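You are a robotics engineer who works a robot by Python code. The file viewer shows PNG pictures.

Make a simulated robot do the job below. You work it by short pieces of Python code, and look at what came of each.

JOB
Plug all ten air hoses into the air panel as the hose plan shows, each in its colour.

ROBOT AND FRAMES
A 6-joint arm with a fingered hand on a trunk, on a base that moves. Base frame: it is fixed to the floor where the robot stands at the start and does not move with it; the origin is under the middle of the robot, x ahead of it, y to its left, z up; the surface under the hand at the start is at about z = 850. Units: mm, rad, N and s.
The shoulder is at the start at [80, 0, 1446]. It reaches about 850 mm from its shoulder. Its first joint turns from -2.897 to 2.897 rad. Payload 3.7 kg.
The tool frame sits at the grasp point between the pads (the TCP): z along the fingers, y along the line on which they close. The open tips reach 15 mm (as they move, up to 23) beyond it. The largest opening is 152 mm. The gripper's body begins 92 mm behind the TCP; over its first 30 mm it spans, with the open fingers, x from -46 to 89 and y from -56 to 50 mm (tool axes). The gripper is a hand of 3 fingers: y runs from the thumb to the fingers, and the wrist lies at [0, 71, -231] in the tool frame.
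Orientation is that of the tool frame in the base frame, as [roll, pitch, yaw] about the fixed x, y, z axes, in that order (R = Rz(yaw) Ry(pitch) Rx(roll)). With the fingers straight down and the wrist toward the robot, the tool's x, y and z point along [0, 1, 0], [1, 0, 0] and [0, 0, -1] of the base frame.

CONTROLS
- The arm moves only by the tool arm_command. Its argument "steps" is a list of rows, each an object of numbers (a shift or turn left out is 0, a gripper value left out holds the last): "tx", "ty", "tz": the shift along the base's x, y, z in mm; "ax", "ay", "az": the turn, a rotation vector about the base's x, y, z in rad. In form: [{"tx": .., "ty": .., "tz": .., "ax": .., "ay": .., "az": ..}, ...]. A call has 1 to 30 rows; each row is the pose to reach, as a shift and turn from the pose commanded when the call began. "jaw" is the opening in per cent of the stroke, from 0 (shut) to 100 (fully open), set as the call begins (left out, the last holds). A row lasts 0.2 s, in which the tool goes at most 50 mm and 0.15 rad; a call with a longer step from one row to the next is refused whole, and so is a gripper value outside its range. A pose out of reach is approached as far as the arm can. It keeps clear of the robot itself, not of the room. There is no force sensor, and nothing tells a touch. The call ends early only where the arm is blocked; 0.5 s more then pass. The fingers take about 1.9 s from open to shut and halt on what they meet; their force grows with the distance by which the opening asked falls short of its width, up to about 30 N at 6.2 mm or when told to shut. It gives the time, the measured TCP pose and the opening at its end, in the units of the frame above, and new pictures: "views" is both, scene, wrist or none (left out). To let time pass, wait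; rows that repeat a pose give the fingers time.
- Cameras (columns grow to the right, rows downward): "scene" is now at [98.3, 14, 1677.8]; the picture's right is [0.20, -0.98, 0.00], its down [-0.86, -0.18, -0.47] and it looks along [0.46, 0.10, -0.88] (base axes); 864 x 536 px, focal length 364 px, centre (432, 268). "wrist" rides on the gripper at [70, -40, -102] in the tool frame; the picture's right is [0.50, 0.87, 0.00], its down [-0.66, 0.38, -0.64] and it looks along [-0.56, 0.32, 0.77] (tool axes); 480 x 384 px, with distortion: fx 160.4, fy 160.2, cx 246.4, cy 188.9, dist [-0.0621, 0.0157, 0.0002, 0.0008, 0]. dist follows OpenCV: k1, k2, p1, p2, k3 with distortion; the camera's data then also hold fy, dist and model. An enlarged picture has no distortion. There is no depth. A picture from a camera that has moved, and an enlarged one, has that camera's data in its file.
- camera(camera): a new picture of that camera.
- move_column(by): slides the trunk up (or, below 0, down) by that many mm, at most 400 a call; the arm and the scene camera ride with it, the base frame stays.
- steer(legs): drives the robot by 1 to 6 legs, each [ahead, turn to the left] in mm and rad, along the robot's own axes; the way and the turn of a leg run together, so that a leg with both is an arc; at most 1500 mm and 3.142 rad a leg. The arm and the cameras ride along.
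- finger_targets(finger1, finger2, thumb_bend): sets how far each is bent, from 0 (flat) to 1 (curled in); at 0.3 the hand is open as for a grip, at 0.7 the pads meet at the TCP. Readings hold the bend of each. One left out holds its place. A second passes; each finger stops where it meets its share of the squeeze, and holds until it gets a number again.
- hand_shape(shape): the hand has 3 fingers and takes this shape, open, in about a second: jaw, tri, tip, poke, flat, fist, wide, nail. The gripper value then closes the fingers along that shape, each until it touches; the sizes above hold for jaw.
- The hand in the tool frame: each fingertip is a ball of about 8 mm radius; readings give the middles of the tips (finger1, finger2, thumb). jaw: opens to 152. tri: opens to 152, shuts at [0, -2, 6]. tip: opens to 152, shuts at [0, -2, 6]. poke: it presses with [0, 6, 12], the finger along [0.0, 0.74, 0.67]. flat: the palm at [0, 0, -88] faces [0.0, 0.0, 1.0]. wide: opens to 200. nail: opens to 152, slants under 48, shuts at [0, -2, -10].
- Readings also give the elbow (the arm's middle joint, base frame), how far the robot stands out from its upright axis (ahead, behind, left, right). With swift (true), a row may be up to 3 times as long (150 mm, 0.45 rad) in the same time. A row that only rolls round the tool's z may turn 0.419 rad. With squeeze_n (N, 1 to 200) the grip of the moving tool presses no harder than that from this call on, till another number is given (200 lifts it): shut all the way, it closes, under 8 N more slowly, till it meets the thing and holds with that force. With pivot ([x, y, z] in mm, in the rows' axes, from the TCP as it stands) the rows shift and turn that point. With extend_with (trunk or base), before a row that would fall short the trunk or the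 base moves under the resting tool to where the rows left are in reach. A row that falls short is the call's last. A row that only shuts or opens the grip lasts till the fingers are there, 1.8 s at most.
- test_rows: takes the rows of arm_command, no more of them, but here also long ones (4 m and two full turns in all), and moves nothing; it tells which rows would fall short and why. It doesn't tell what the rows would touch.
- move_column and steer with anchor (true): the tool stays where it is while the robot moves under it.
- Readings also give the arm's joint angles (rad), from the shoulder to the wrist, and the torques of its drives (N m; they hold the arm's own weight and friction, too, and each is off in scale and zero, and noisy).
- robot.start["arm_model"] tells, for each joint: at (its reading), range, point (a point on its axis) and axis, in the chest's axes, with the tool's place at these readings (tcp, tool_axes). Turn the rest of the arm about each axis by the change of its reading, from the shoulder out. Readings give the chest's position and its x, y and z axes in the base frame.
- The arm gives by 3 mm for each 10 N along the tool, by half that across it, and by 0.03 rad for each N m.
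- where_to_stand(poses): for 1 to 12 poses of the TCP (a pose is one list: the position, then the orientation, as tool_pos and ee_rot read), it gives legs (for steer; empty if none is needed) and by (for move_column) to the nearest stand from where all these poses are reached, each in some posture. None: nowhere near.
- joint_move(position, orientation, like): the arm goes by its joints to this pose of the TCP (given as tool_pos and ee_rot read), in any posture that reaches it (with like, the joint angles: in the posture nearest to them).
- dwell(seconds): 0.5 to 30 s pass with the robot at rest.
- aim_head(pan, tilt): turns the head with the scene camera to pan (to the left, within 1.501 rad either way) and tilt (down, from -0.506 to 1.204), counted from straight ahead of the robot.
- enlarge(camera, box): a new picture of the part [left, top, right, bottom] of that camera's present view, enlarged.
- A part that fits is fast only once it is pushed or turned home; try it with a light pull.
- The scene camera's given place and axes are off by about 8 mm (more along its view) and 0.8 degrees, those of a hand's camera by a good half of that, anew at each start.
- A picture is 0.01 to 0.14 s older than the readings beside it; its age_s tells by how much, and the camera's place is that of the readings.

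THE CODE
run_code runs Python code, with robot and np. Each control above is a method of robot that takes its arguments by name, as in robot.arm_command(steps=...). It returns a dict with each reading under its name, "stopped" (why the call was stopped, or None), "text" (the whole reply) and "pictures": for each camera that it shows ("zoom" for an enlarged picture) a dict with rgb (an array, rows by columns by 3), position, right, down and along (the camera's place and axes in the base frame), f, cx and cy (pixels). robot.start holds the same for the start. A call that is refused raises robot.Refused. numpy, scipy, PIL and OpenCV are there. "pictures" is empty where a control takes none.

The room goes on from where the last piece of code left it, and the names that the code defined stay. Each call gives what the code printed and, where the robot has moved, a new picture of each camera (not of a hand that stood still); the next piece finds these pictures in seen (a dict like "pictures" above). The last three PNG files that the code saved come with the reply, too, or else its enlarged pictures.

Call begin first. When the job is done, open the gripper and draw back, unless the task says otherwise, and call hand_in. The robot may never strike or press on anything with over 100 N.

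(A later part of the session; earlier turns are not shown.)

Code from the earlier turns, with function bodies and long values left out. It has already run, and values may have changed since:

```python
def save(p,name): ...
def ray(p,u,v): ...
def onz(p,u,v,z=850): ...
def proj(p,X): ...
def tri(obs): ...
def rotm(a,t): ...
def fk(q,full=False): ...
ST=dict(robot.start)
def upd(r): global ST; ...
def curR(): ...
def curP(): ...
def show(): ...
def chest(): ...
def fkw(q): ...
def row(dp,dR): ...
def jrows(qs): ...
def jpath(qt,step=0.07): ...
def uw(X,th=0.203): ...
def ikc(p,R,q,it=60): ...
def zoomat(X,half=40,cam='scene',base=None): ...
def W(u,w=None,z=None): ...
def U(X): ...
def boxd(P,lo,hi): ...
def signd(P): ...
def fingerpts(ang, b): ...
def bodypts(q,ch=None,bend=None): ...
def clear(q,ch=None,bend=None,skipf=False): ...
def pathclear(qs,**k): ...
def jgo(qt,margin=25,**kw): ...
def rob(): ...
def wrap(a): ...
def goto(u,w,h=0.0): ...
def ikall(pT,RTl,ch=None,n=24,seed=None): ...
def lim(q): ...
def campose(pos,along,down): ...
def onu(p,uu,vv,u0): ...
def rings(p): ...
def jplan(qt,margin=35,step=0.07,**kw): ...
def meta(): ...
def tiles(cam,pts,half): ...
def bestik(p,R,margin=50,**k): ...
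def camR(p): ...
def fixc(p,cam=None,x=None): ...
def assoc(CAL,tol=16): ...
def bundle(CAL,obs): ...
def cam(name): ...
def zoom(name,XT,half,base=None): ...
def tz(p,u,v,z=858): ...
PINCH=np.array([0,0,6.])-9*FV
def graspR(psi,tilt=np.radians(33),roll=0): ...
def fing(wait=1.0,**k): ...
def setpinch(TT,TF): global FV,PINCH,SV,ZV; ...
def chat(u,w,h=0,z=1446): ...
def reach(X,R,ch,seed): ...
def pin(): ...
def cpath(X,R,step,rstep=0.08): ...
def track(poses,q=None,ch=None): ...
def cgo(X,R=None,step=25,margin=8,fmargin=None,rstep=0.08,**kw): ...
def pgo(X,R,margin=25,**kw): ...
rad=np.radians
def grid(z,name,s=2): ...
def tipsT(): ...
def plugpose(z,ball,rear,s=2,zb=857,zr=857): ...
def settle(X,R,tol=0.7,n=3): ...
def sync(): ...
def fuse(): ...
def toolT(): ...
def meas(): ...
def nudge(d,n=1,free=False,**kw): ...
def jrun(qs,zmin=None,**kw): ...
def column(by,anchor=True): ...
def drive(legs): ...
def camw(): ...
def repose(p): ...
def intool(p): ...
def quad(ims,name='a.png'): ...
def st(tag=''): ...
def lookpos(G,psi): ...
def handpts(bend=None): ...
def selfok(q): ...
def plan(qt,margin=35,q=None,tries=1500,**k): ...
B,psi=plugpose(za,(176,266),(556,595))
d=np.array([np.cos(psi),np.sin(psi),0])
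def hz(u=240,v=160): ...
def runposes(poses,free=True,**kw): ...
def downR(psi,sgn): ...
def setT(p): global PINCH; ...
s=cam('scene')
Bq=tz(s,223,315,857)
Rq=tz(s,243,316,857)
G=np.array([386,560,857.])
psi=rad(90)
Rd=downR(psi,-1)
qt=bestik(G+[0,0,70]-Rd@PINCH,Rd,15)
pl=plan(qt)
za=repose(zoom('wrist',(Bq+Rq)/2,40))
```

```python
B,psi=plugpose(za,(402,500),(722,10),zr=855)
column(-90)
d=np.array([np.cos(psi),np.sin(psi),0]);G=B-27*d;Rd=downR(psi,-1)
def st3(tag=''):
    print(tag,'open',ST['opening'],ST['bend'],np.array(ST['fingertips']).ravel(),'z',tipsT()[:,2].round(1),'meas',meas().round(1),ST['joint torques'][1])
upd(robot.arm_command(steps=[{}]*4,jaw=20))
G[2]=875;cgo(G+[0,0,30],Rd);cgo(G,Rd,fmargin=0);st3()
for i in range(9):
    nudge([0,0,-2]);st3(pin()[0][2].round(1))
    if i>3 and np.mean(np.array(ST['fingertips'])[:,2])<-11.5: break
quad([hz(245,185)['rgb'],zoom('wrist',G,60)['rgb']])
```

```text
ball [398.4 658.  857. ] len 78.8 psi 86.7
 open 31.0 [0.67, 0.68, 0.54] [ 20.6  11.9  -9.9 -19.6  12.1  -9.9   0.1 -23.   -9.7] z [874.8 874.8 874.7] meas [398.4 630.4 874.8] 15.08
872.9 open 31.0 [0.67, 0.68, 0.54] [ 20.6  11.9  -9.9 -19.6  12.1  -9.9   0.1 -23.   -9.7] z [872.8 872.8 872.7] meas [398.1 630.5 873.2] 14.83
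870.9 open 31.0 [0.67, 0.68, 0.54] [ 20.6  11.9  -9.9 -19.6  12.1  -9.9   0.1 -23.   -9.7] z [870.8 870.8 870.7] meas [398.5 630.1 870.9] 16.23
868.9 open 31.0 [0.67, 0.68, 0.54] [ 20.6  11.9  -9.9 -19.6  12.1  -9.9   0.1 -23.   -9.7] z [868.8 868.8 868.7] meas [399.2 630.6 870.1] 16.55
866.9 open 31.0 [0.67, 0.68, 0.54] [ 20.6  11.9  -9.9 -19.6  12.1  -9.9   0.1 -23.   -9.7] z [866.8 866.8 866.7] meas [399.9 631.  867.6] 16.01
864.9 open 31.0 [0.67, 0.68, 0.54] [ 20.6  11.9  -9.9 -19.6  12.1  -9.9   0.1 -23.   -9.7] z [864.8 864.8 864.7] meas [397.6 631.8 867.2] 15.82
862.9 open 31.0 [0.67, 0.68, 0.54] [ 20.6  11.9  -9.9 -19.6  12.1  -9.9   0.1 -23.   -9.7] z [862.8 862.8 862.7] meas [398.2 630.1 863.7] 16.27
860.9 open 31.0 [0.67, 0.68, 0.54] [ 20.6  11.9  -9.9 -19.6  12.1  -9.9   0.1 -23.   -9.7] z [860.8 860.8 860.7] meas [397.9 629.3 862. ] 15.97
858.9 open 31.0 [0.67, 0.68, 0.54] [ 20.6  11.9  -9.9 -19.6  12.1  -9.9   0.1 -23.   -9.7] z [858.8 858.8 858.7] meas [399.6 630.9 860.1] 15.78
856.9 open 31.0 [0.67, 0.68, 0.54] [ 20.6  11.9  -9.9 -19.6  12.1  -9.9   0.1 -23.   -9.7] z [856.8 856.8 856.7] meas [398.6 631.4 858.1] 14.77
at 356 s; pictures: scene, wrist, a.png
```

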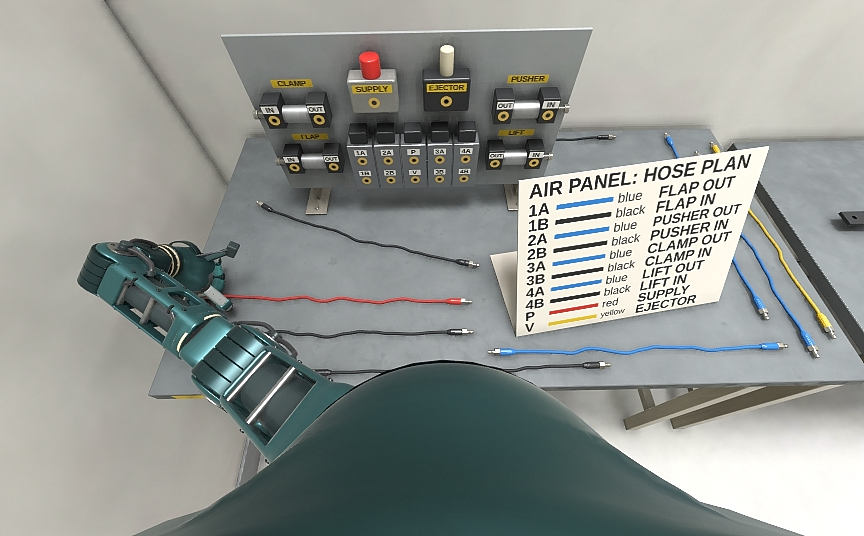

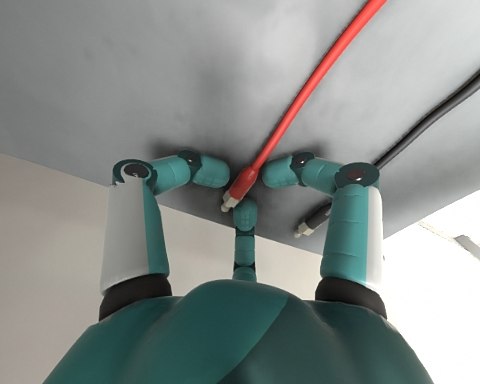

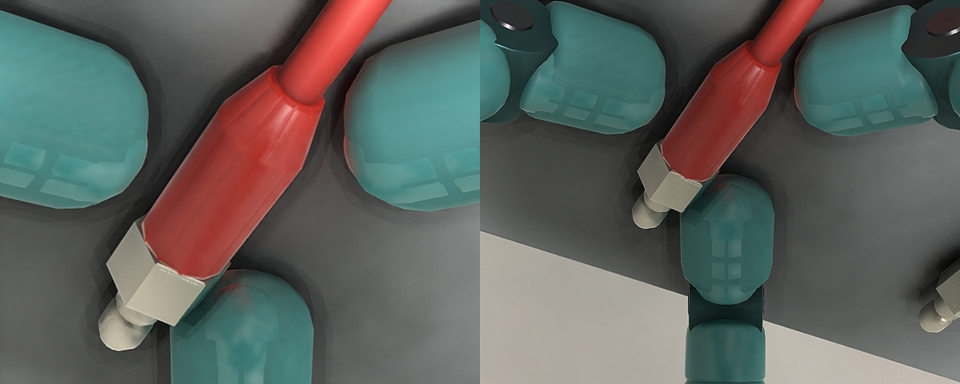

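```python
nudge([0,0,-1]);st3()
upd(robot.arm_command(steps=[{}]*6,jaw=0,squeeze_n=5));st3();ims=[hz(245,185)['rgb']]
nudge([0,0,16],2);st3();ims.append(hz(245,185)['rgb'])
nudge([0,0,40],5);st3();ims.append(hz(245,185)['rgb'])
upd(robot.dwell(seconds=5));st3();ims.append(hz(245,185)['rgb'])
quad(ims)
```

```text
open 30.8 [0.67, 0.68, 0.54] [ 20.6  11.9  -9.9 -19.6  12.1  -9.9   0.1 -23.   -9.7] z [855.8 855.8 855.7] meas [398.7 631.2 857.9] 14.99
 open 19.2 [0.72, 0.72, 0.57] [ 13.2   7.7 -10.9 -13.3   7.4 -10.3   0.3 -18.3 -11.3] z [856.8 856.2 857.2] meas [399.9 628.9 858. ] 14.53
 open 18.2 [0.72, 0.72, 0.57] [ 13.2   7.7 -10.9 -13.3   7.4 -10.3   0.3 -18.3 -11.3] z [872.8 872.2 873.2] meas [398.6 631.6 872.6] 16.32
 open 18.3 [0.72, 0.72, 0.57] [ 14.    7.6 -11.8 -13.3   7.4 -10.3   0.3 -18.3 -11.3] z [913.7 912.2 913.2] meas [400.1 630.6 912.9] 16.73
 open 18.7 [0.72, 0.72, 0.57] [ 14.    7.6 -11.8 -13.9   7.6 -10.9   0.3 -18.3 -11.3] z [913.7 912.8 913.2] meas [400.2 630.6 912.6] 15.73
at 365 s; pictures: scene, wrist, a.png
```

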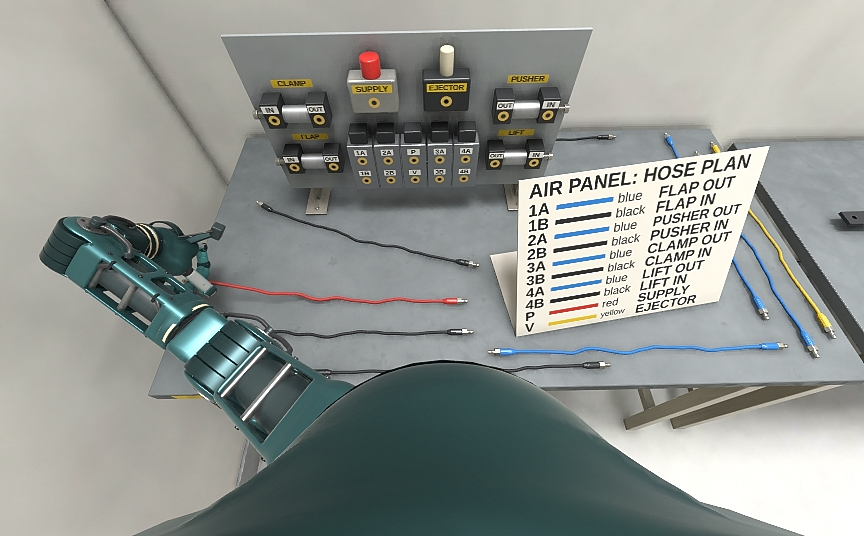

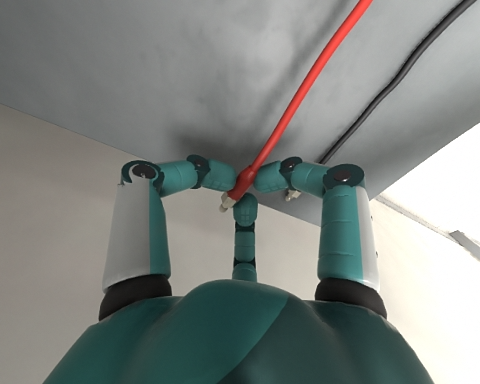

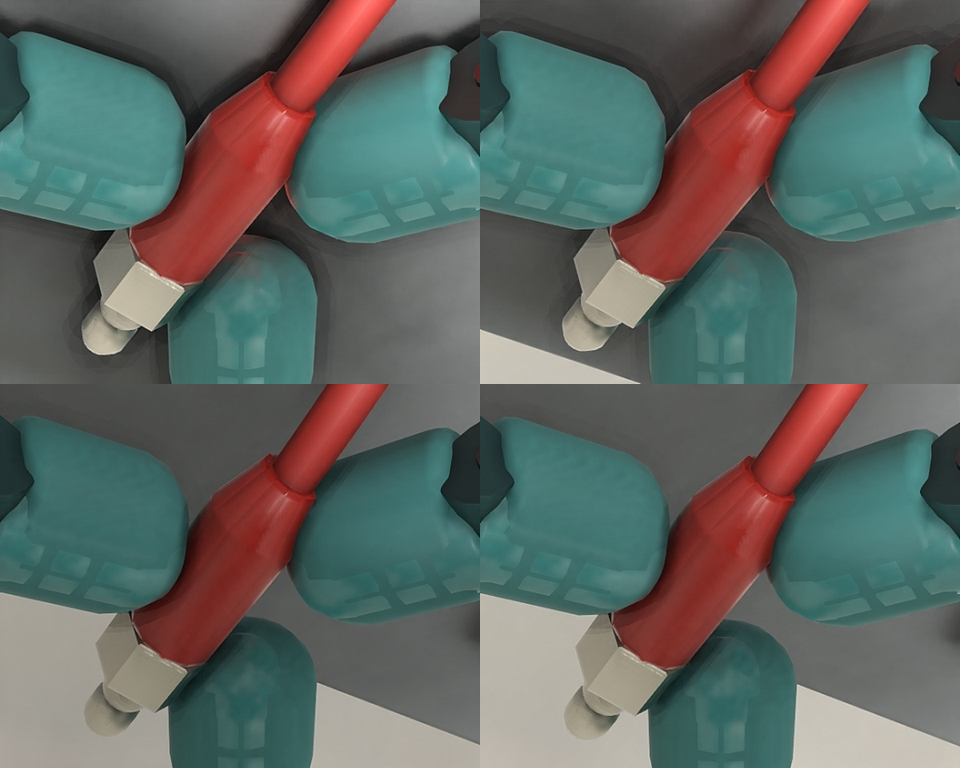

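```python
nudge([0,0,-35],4);ims=[]
for f in (12,20,30):
    upd(robot.arm_command(steps=[{}]*8,jaw=0,squeeze_n=f));st3(f);ims.append(hz(245,185)['rgb'])
upd(robot.dwell(seconds=5));st3();ims.append(hz(245,185)['rgb'])
quad(ims)
```

```text
12 open 16.6 [0.73, 0.73, 0.57] [ 11.8   7.4 -11.2 -12.2   7.4 -11.3  -0.1 -16.6 -10.7] z [878.1 878.2 877.6] meas [400.  629.6 877.6] 16.03
20 open 15.6 [0.73, 0.74, 0.57] [ 12.    6.8 -11.9 -10.1   6.3 -12.6  -0.1 -16.6 -10.7] z [878.8 879.5 877.6] meas [400.  629.6 877.6] 15.57
30 open 14.3 [0.74, 0.75, 0.57] [ 11.9   6.2 -12.2  -9.4   5.4 -11.3  -0.1 -16.6 -10.7] z [879.1 878.2 877.6] meas [400.  629.6 877.6] 16.2
 open 14.3 [0.74, 0.75, 0.57] [ 11.9   6.2 -12.2  -9.4   5.4 -11.3   0.8 -17.1 -12. ] z [879.1 878.2 878.9] meas [400.  629.6 877.6] 16.0
at 378 s; pictures: scene, wrist, a.png
```

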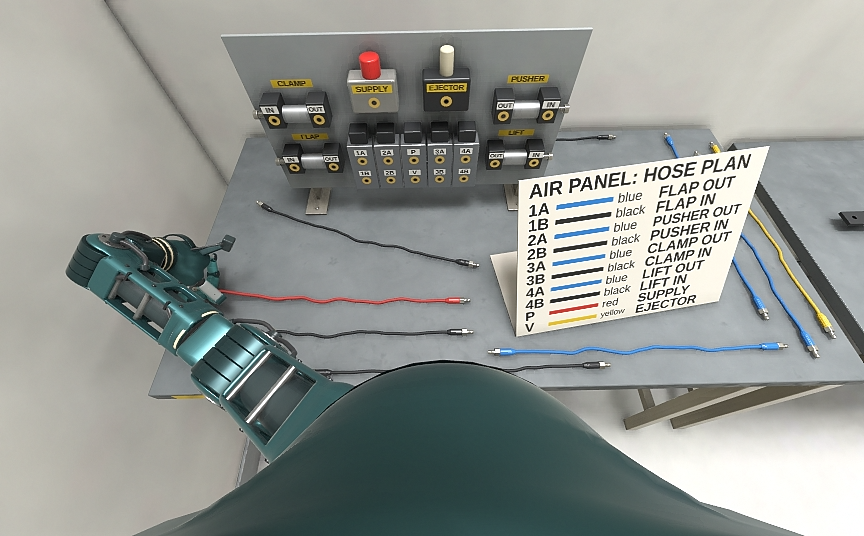

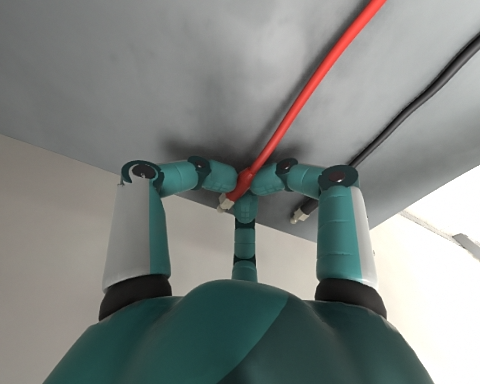

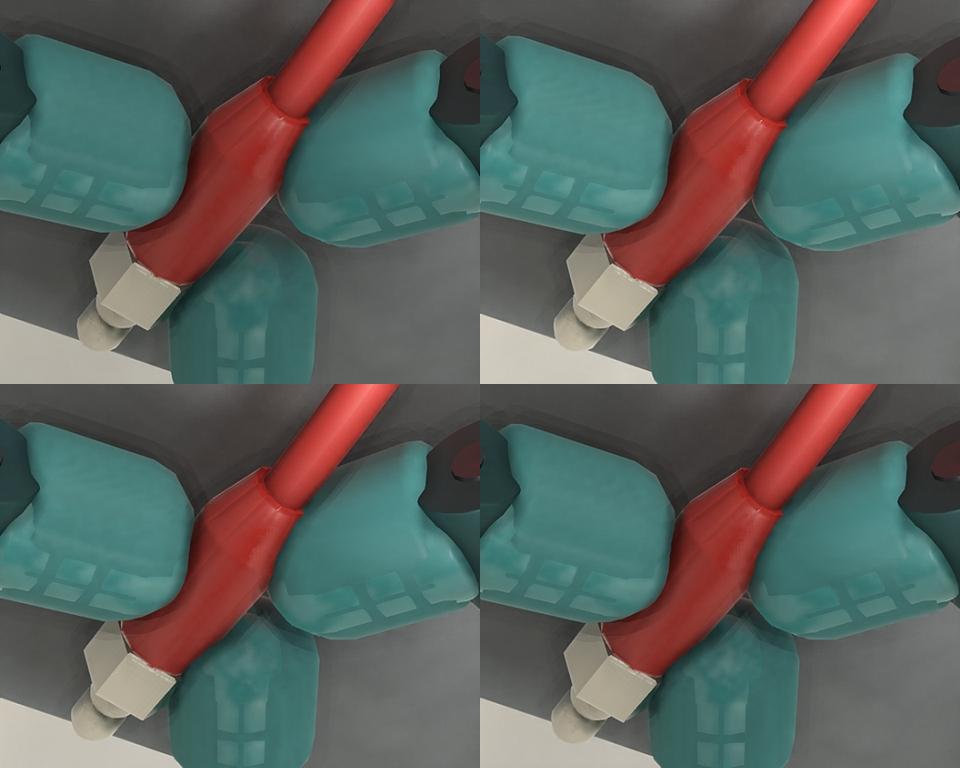

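```python
upd(robot.arm_command(steps=[{}]*3,jaw=0,squeeze_n=8))
nudge([0,0,-20],5);upd(robot.arm_command(steps=[{}]*5,jaw=20));nudge([0,0,40],4);nudge([0,-30,90],4)
upd(robot.hand_shape(shape='jaw'));upd(robot.arm_command(steps=[{}]*8,jaw=30))
fing(thumb_bend=1.0,wait=2);fing(finger1=0.6,finger2=0.6);print(ST['fingertips'])
TT=np.array([-12.,7,6.]);TF=np.array([12.,7,6.]);setpinch(TT,TF)
G=B-30*d;TILT=rad(28)
pgo(lookpos(G,psi)+[0,0,15],graspR(psi,TILT));cgo(lookpos(G,psi));show()
za=repose(zoom('wrist',G+5*d,40));grid(za,'a.png')
```

```text
[[24.0, 13.8, 6.3], [-23.9, 13.8, 6.1], [0.5, 29.4, -39.9]]
{'time': 411.3, 'tool_pos': [232.0, 667.2, 911.9], 'ee_rot': [-2.652, 0.001, 0.143], 'opening': 39.8, 'bend': [0.6, 0.6, 1.0], 'joint angles': [-0.679, 0.426, 0.0, 1.696, 0.822, -1.236, 2.405], 'robot x, y, heading': [-86.9, 167.8, 0.19], 'chest position': [-89.7, 167.3, 1270.9], 'stopped': None}
at 411 s; pictures: scene, wrist, a.png
```

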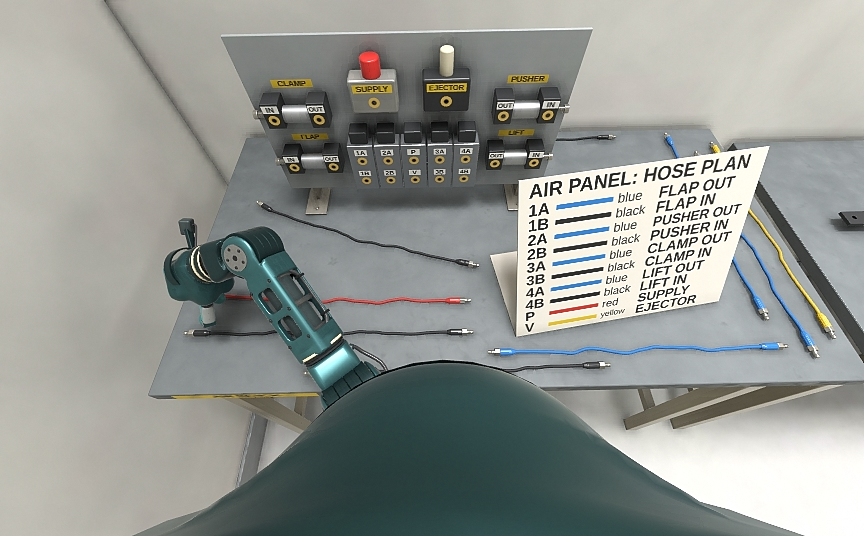

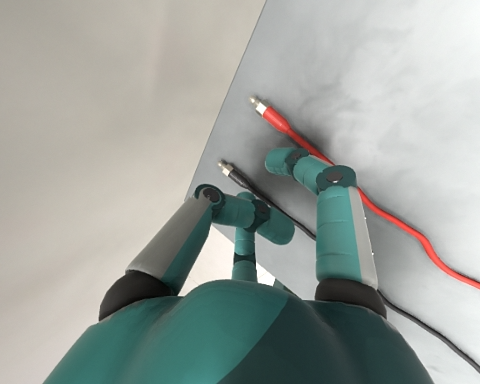

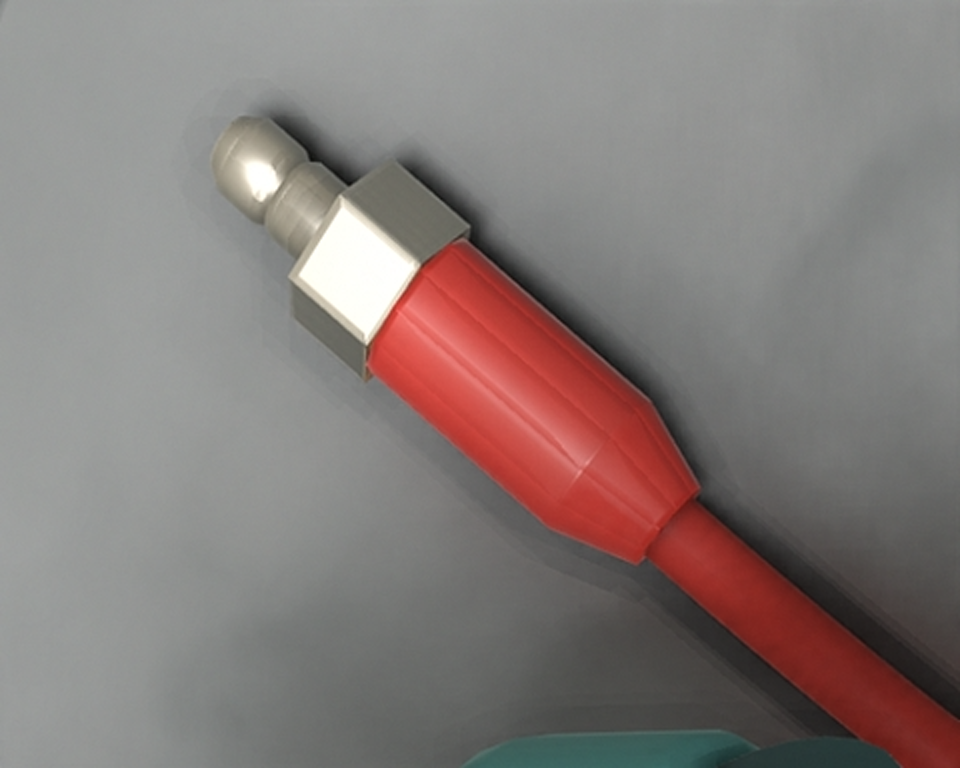

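```python
B,psi=plugpose(za,(260,168),(671,526))
d=np.array([np.cos(psi),np.sin(psi),0]);G=B-30*d;G[2]=865;Rg=graspR(psi,TILT)
cgo(G+[0,0,30],Rg);cgo(G+[0,0,6],Rg,step=9,fmargin=-3)
fing(finger1=0.645,finger2=0.645);nudge([0,0,-6],2,free=True)
def st(tag=''):
    t=np.array(ST['fingertips']);print(tag,ST['bend'][:2],t[0],t[1],'D',np.linalg.norm(t[1]-t[0]).round(1),'z',tipsT()[:2,2].round(1),'meas',meas().round(1),ST['joint torques'][1],ST['joint torques'][3])
zs=[]
for i in range(10):
    nudge([0,0,-1]);st(pin()[0][2].round(1));zs.append(hz(260,175)['rgb'])
quad([zs[3],zs[5],zs[7],zs[9]])
```

```text
ball [400.7 659.7 857. ] len 47.0 psi 84.7
864.3 [0.64, 0.64] [18.  10.5  6.3] [-17.9  10.    6.3] D 35.9 z [862.4 862.6] meas [396.1 630.9 865.1] 12.88 7.02
863.3 [0.64, 0.64] [18.  10.5  6.3] [-17.9  10.    6.3] D 35.9 z [861.4 861.6] meas [398.6 631.4 863.4] 13.27 7.09
862.3 [0.64, 0.64] [18.  10.5  6.3] [-17.9  10.    6.3] D 35.9 z [860.4 860.6] meas [398.8 631.  862.6] 12.21 6.64
861.3 [0.64, 0.64] [16.8  9.6  5.9] [-17.7   9.6   6.1] D 34.5 z [860.1 859.9] meas [397.5 630.9 861.5] 11.8 5.85
860.3 [0.64, 0.65] [16.1  8.9  6. ] [-16.4   8.9   5.6] D 32.5 z [859.4 859.7] meas [397.1 630.7 861.4] 10.41 6.1
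859.3 [0.64, 0.64] [18.6 10.3  5.5] [-16.9   9.9   5.8] D 35.5 z [858.2 858. ] meas [397.7 632.3 861.7] 9.9 5.84
858.3 [0.65, 0.65] [15.2  8.9  5.2] [-16.9   9.9   5.8] D 32.1 z [858.1 857. ] meas [397.3 632.  861.6] 10.74 4.32
857.3 [0.65, 0.65] [15.5  8.7  5. ] [-16.5   9.8   5.1] D 32.0 z [857.4 856.7] meas [397.1 632.  861.3] 9.55 4.58
856.3 [0.65, 0.65] [16.1  9.2  4.9] [-16.5   9.8   5.1] D 32.6 z [856.2 855.7] meas [396.1 631.1 860.1] 8.65 3.87
855.3 [0.66, 0.66] [15.8  9.2  5.2] [-15.5   9.1   4.8] D 31.3 z [855.  855.3] meas [396.8 632.7 860. ] 8.29 3.92
at 422 s; pictures: scene, wrist, a.png
```

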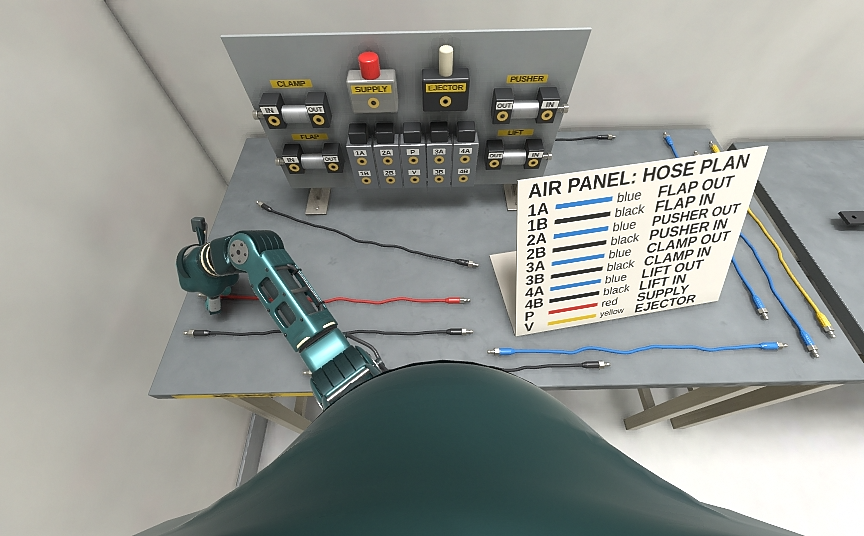

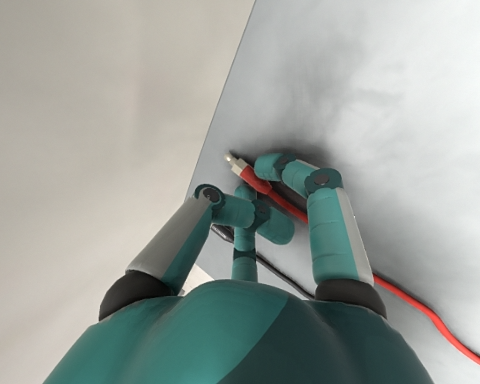

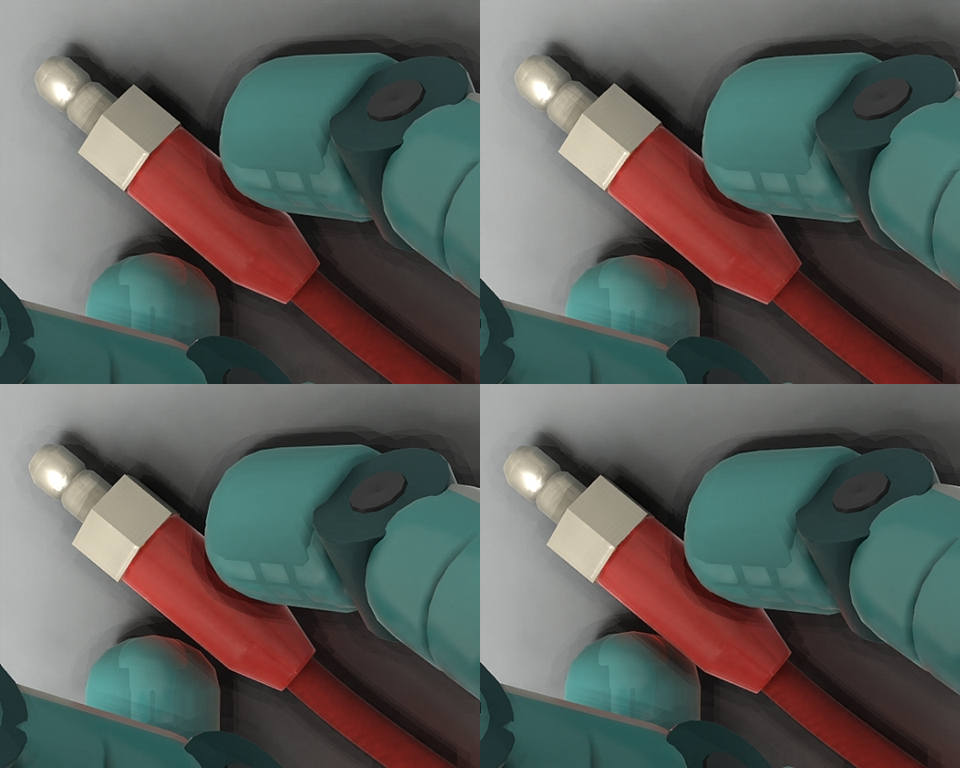

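```python
nudge([0,0,5],2);st()
fing(finger1=0.69,finger2=0.69);st();ims=[hz(260,175)['rgb']]
for i in range(6):
    nudge([0,0,0.7]);upd(robot.dwell(seconds=0.5));st(pin()[0][2].round(1))
    if i in (2,5): ims.append(hz(260,175)['rgb'])
nudge([0,0,10],5);st();ims.append(hz(260,175)['rgb']);quad(ims)
```

```text
[0.65, 0.65] [15.8  8.5  5.1] [-15.6   9.4   6.5] D 31.4 z [860.4 858.7] meas [398.6 630.7 861.5] 11.4 5.17
 [0.65, 0.65] [14.5  8.4  6.9] [-14.6   8.    6.8] D 29.1 z [858.8 859.1] meas [399.  630.2 861.6] 10.97 6.46
861.0 [0.65, 0.65] [15.1  9.   7.2] [-14.7   9.    7.2] D 29.8 z [859.  858.9] meas [397.2 631.4 862. ] 11.14 5.92
861.7 [0.65, 0.65] [15.1  9.   7.2] [-14.7   9.    7.2] D 29.8 z [859.7 859.6] meas [397.2 631.4 862.1] 11.22 5.36
862.4 [0.65, 0.65] [15.4  8.9  7.5] [-15.5   8.8   8.2] D 30.9 z [860.2 859.5] meas [396.3 630.3 862.6] 11.63 6.3
863.1 [0.65, 0.66] [13.2  8.   8. ] [-12.9   7.6   8.2] D 26.1 z [860.8 860.8] meas [398.3 629.1 862.1] 12.34 6.82
863.8 [0.65, 0.66] [13.2  8.   8. ] [-12.9   7.6   8.2] D 26.1 z [861.5 861.5] meas [398.3 629.1 862.2] 12.26 6.84
864.5 [0.65, 0.65] [13.5  7.1  9.1] [-12.9   7.6   8.2] D 26.4 z [861.7 862.2] meas [396.4 629.7 863.7] 12.48 6.96
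 [0.66, 0.66] [12.   6.9  8.3] [-12.5   6.8   6.6] D 24.6 z [872.5 874. ] meas [397.6 630.9 874.5] 12.81 7.32
at 432 s; pictures: scene, wrist, a.png
```

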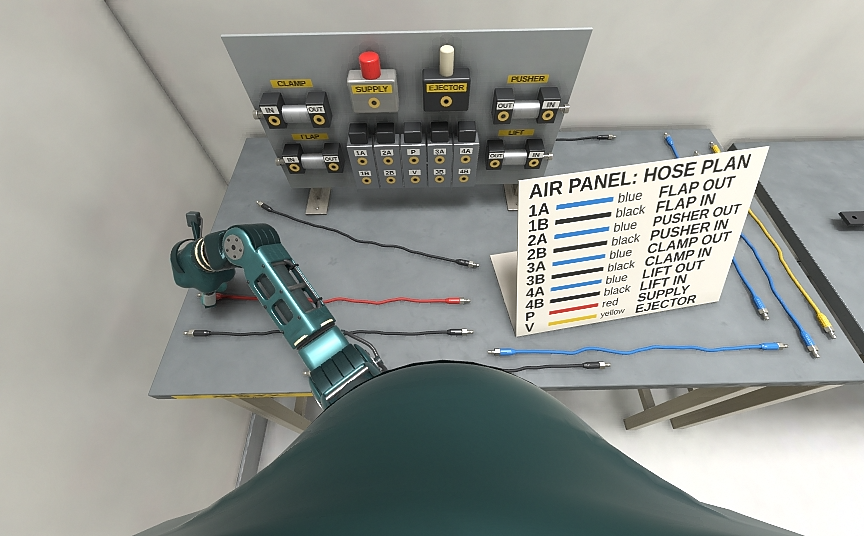

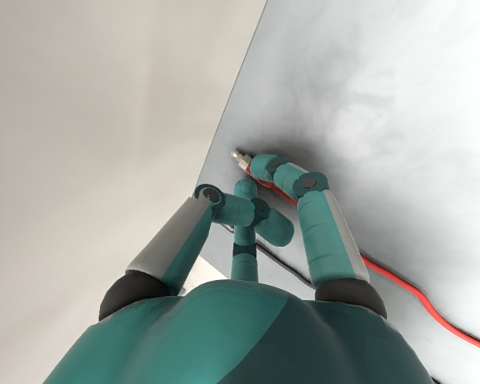

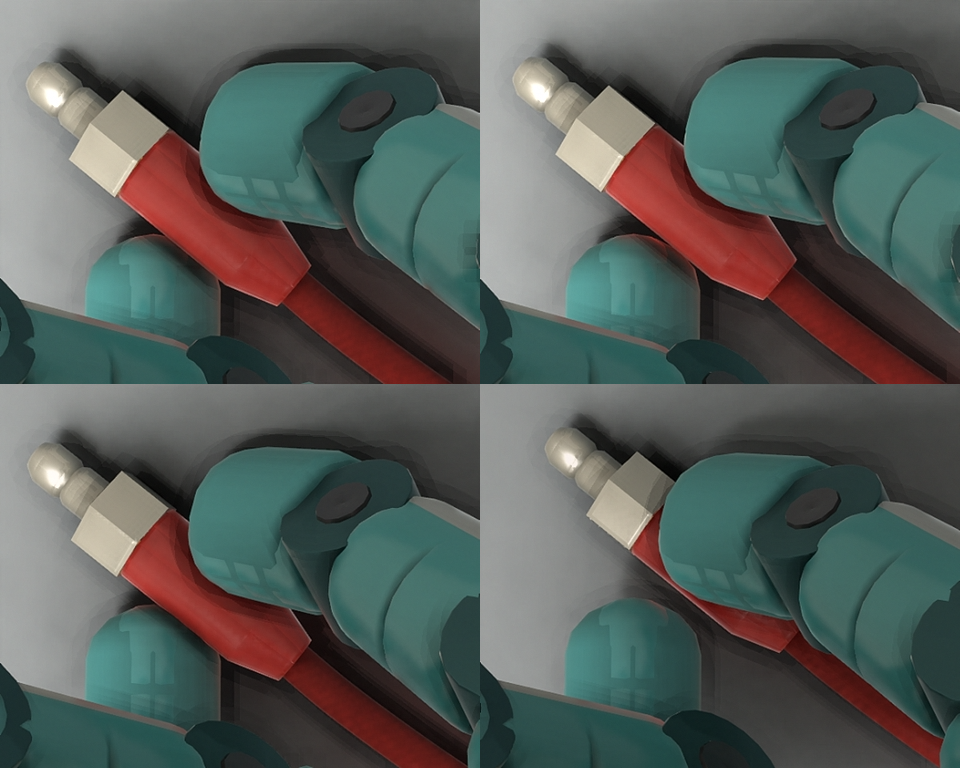

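```python
nudge([0,0,120],5,free=True)
upd(robot.hand_shape(shape='nail'));upd(robot.arm_command(steps=[{}]*10,jaw=20));print(ST['bend'],ST['fingertips'])
for k in [dict(finger1=1.0),dict(finger2=0.70),dict(finger2=0.72),dict(finger2=0.75),dict(thumb_bend=0.56),dict(thumb_bend=0.6),dict(thumb_bend=0.65)]:
    t=fing(**k);print(k,ST['bend'],t.tolist())
```

```text
[0.68, 0.67, 0.54] [[19.7, 10.7, -9.7], [-19.7, 11.9, -10.4], [-0.2, -24.2, -10.1]]
{'finger1': 1.0} [0.85, 0.67, 0.54] [[-1.6, -1.0, -26.9], [-19.7, 11.9, -10.4], [0.0, -24.0, -10.1]]
{'finger2': 0.7} [0.97, 0.72, 0.53] [[-15.9, -8.1, -43.6], [-8.4, 4.5, -3.8], [0.0, -24.0, -10.1]]
{'finger2': 0.72} [1.0, 0.74, 0.53] [[-17.8, -10.6, -47.1], [-1.0, 1.4, 1.0], [0.0, -24.0, -10.1]]
{'finger2': 0.75} [1.0, 0.75, 0.53] [[-17.8, -10.6, -47.1], [0.4, -0.2, -0.8], [0.0, -24.0, -10.1]]
{'thumb_bend': 0.56} [1.0, 0.75, 0.56] [[-17.8, -10.6, -47.1], [0.4, -0.2, -0.8], [0.2, -24.2, -2.8]]
{'thumb_bend': 0.6} [1.0, 0.75, 0.6] [[-17.8, -10.6, -47.1], [0.4, -0.2, -0.8], [-0.2, -17.6, -1.8]]
{'thumb_bend': 0.65} [1.0, 0.74, 0.65] [[-17.8, -10.6, -47.1], [-0.4, 0.7, -0.6], [0.0, -12.3, -0.2]]
at 454 s; pictures: scene, wrist
```

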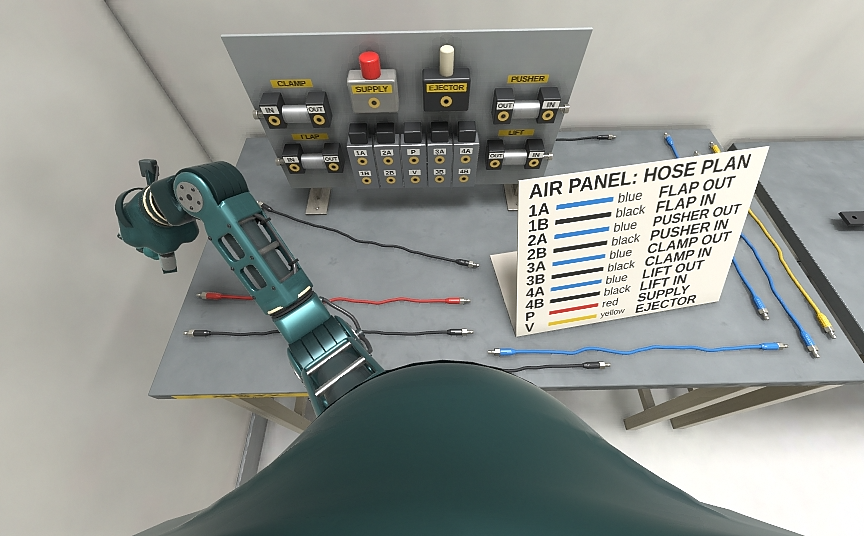

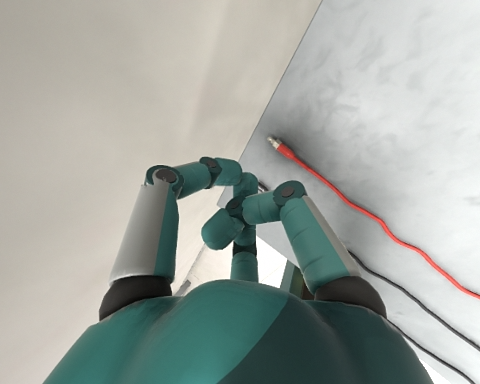

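```python
upd(robot.hand_shape(shape='nail'));upd(robot.arm_command(steps=[{}]*10,jaw=18,squeeze_n=200));print(ST['fingertips'])
setT([-6,-3.5,-10])
def A2R(psi,gam=rad(30),tilt=0.0):
    d=np.array([np.cos(psi),np.sin(psi),0]);up=np.array([0,0,1.]);z=d*np.sin(tilt)-up*np.cos(tilt);f=d*np.cos(tilt)+up*np.sin(tilt)
    ft=-np.array([np.cos(gam),np.sin(gam),0]);zt=np.array([0,0,1.])
    return np.array([f,np.cross(z,f),z]).T@np.array([ft,np.cross(zt,ft),zt])
def lookpos(G,psi,back=-25,right=25):
    d=np.array([np.cos(psi),np.sin(psi),0]);l=np.array([-d[1],d[0],0]);return np.array([G[0],G[1],905.])-back*d-right*l
G=B-30*d
R=A2R(psi,rad(10));print(R)
pgo(lookpos(G,psi,-25,-25),R);show()
za=repose(zoom('wrist',G+5*d,40));grid(za,'a.png')
```

```text
[[19.1, 11.4, -9.8], [-18.4, 10.8, -10.3], [0.7, -21.7, -10.1]]
[[ 0.082 -0.997  0.   ]
 [-0.997 -0.082  0.   ]
 [ 0.     0.    -1.   ]]
{'time': 475.1, 'tool_pos': [242.5, 709.7, 894.5], 'ee_rot': [3.141, -0.001, -1.296], 'opening': 26.0, 'bend': [0.69, 0.69, 0.55], 'joint angles': [-1.03, 0.86, 0.0, 1.031, -0.553, -1.457, -2.257], 'robot x, y, heading': [-86.9, 167.8, 0.19], 'chest position': [-90.9, 167.1, 1271.5], 'stopped': None}
at 475 s; pictures: scene, wrist, a.png
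```

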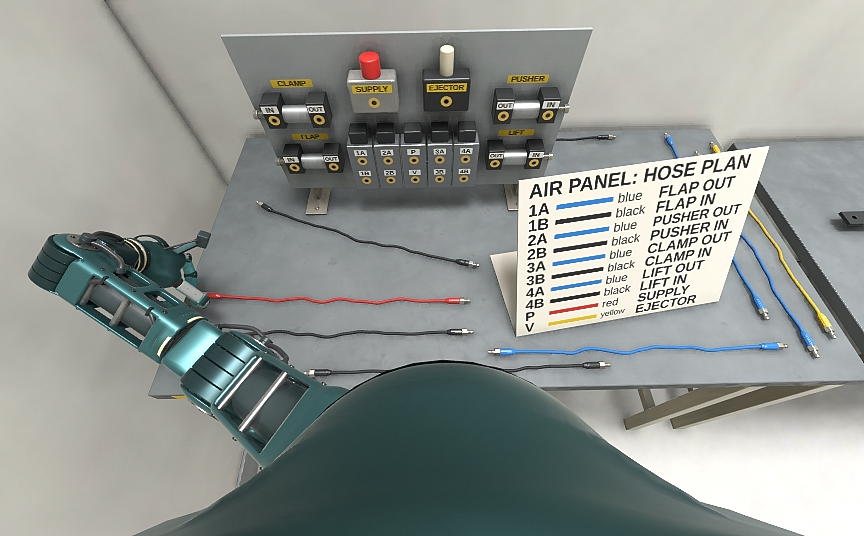

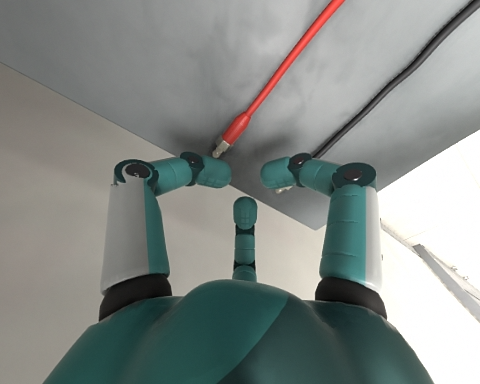

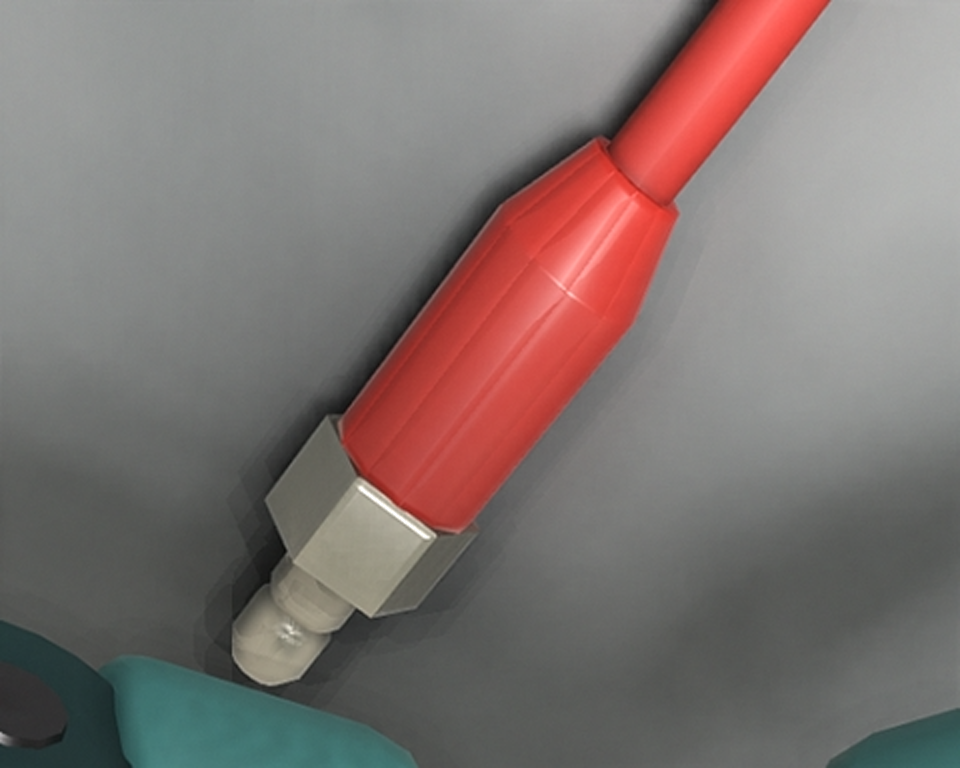

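```python
B,psi=plugpose(za,(281,634),(641,172))
d=np.array([np.cos(psi),np.sin(psi),0]);G=B-34*d;G[2]=858;Rg=A2R(psi,rad(10))
cgo(G+[0,0,25],Rg);cgo(G+[0,0,4],Rg,step=7,fmargin=-8);nudge([0,0,-4.5],2);st3();ims=[hz(240,185)['rgb']]
upd(robot.arm_command(steps=[{}]*6,jaw=0,squeeze_n=5));st3();ims.append(hz(240,185)['rgb'])
nudge([0,0,16],2);st3();ims.append(hz(240,185)['rgb'])
upd(robot.arm_command(steps=[{}]*8,jaw=0,squeeze_n=15));st3();ims.append(hz(240,185)['rgb'])
quad(ims)
```

```text
ball [399.8 662.2 857. ] len 47.4 psi 85.6
 open 26.3 [0.69, 0.69, 0.55] [ 19.1  11.4  -9.8 -18.4  10.8 -10.3   0.7 -21.7 -10.1] z [857.1 857.6 857.4] meas [398.5 628.9 858.8] 14.36
 open 12.6 [0.76, 0.71, 0.56] [  3.2   2.   -9.4 -14.8   8.8 -10.6   0.1 -18.6  -8.9] z [856.7 857.9 856.2] meas [398.3 627.9 857.2] 13.58
 open 8.8 [0.76, 0.73, 0.57] [  3.2   2.   -9.4 -12.1   7.2 -11.3   0.  -16.9  -9.7] z [872.7 874.6 873. ] meas [398.4 628.2 872.2] 15.55
 open 6.1 [0.76, 0.74, 0.58] [  3.7   1.5  -9.   -9.8   5.7 -11.8  -0.2 -16.6  -8.9] z [872.3 875.1 872.2] meas [398.6 628.5 872.5] 15.43
at 482 s; pictures: scene, wrist, a.png
```

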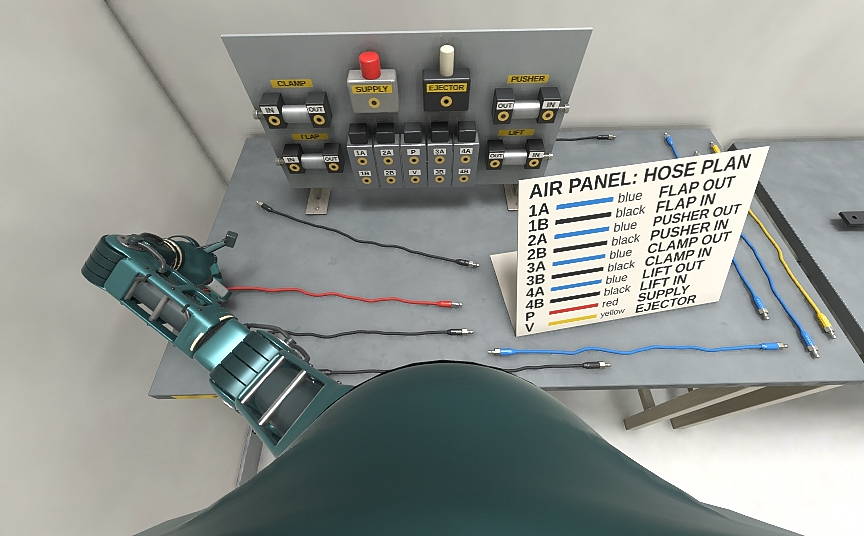

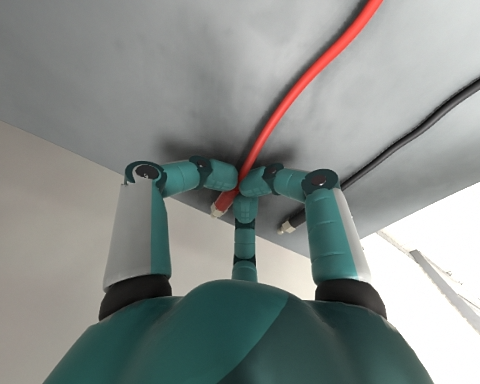

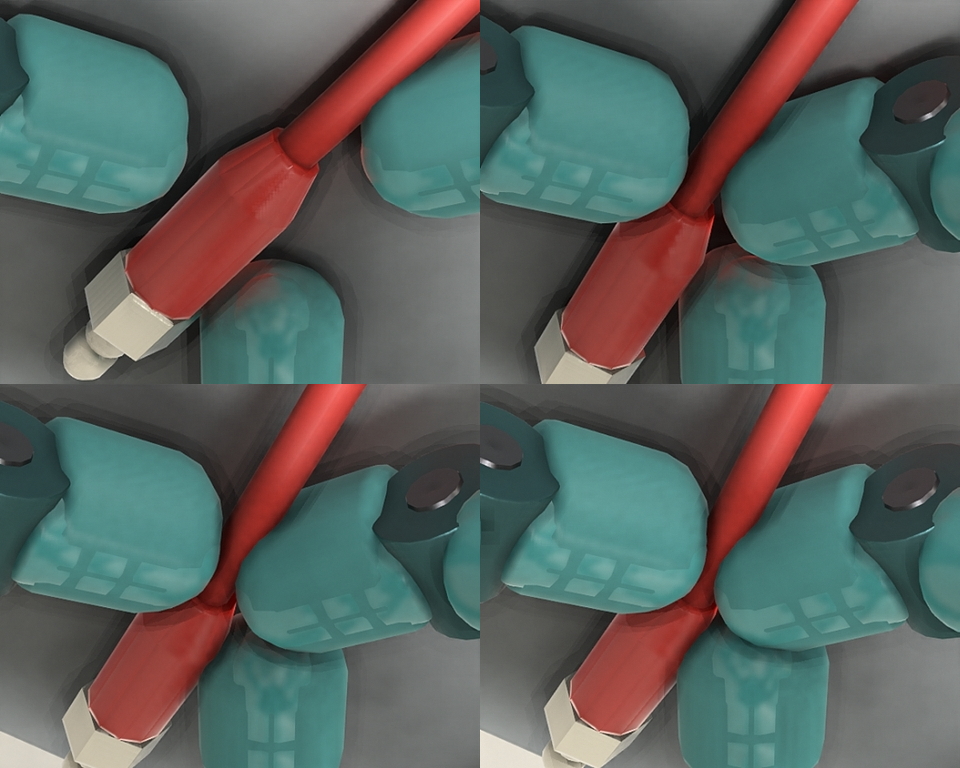

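```python
nudge([0,-14,-14],3);upd(robot.arm_command(steps=[{}]*5,jaw=20));nudge([0,0,60],4,free=True)
def T3(tag=''): print(tag,ST['time'],ST['opening'],ST['bend'],ST['fingertips'])
upd(robot.arm_command(steps=[{}]*3,jaw=16,squeeze_n=200));T3()
fing(finger1=1.0,wait=2);T3('curled')
upd(robot.arm_command(steps=[{'tz':0.01}],jaw=5));T3('jaw')
upd(robot.finger_targets(finger1=1.0));T3('back')
upd(robot.dwell(seconds=1));T3()
upd(robot.arm_command(steps=[{}]*8,jaw=16));T3()
fing(finger1=1.0,wait=2);T3('curled')
upd(robot.arm_command(steps=[{'tz':0.01}],jaw=0,squeeze_n=5));T3('jaw')
upd(robot.finger_targets(finger1=1.0));T3('back')
upd(robot.dwell(seconds=1));T3()
```

```text
487.5 22.3 [0.7, 0.7, 0.55] [[16.9, 9.4, -9.8], [-17.3, 10.2, -10.9], [0.6, -19.6, -9.7]]
curled 490.7 27.7 [1.0, 0.7, 0.55] [[-18.6, -11.1, -47.2], [-17.9, 9.4, -10.2], [0.1, -21.0, -10.4]]
jaw 491.3 8.5 [0.74, 0.73, 0.6] [[8.8, 4.6, -10.9], [-11.4, 7.5, -9.1], [-0.7, -13.1, -10.2]]
back 492.5 23.1 [0.98, 0.73, 0.6] [[-16.9, -9.5, -43.4], [-10.7, 5.9, -9.1], [-0.7, -13.1, -10.2]]
 493.5 26.5 [1.0, 0.73, 0.6] [[-17.8, -10.9, -47.6], [-10.7, 5.9, -9.1], [-0.7, -13.1, -10.2]]
 495.9 23.8 [0.7, 0.7, 0.55] [[18.2, 10.3, -9.0], [-18.3, 10.2, -10.4], [-0.4, -21.6, -11.1]]
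curled 499.2 28.2 [1.0, 0.7, 0.55] [[-18.4, -11.2, -46.9], [-18.3, 10.2, -10.4], [-0.8, -19.8, -10.0]]
jaw 500.3 0.2 [0.75, 0.74, 0.63] [[4.7, 3.4, -8.3], [-8.4, 5.3, -8.0], [-0.3, -9.1, -7.9]]
back 501.2 0.2 [0.75, 0.74, 0.88] [[5.2, 2.6, -10.6], [-8.5, 4.2, -9.0], [0.0, -8.3, -8.6]]
 502.2 0.2 [0.75, 0.74, 0.88] [[5.2, 2.6, -10.6], [-8.5, 4.2, -9.0], [0.0, -8.3, -8.6]]
at 502 s; pictures: scene, wrist
```

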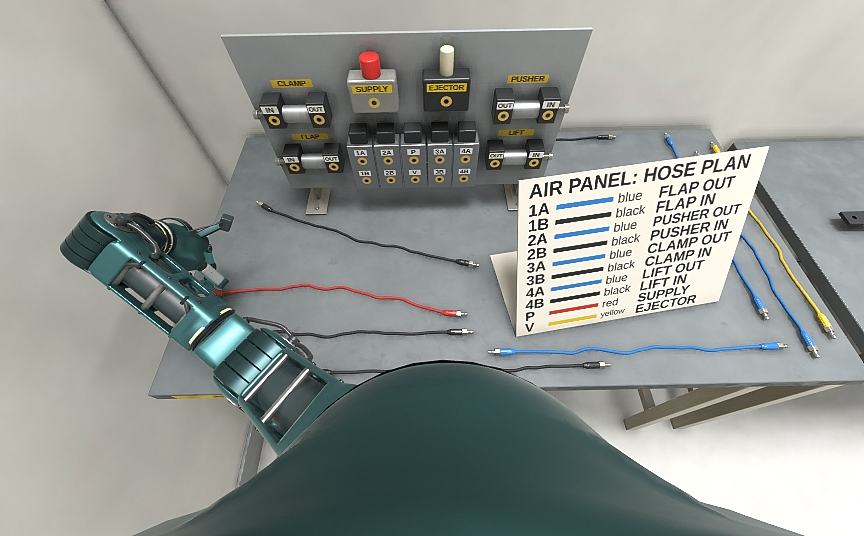

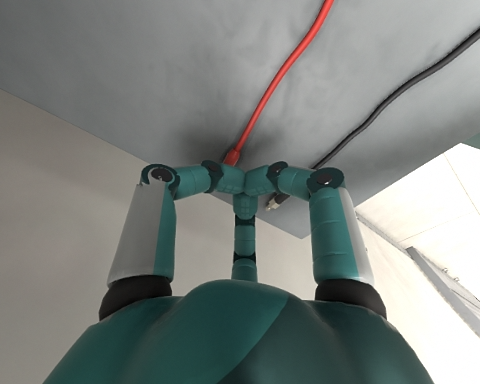

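```python
upd(robot.arm_command(steps=[{}]*6,jaw=16,squeeze_n=200));fing(finger1=1.0,wait=1);T3()
R=A2R(psi,rad(30));cgo(lookpos(G,psi,-30,-25),R)
za=repose(zoom('wrist',G+8*d,40));grid(za,'a.png')
```

```text
506.5 27.6 [1.0, 0.7, 0.55] [[-18.0, -10.7, -47.3], [-17.3, 9.6, -10.3], [0.4, -21.0, -10.9]]
at 508 s; pictures: scene, wrist, a.png
```

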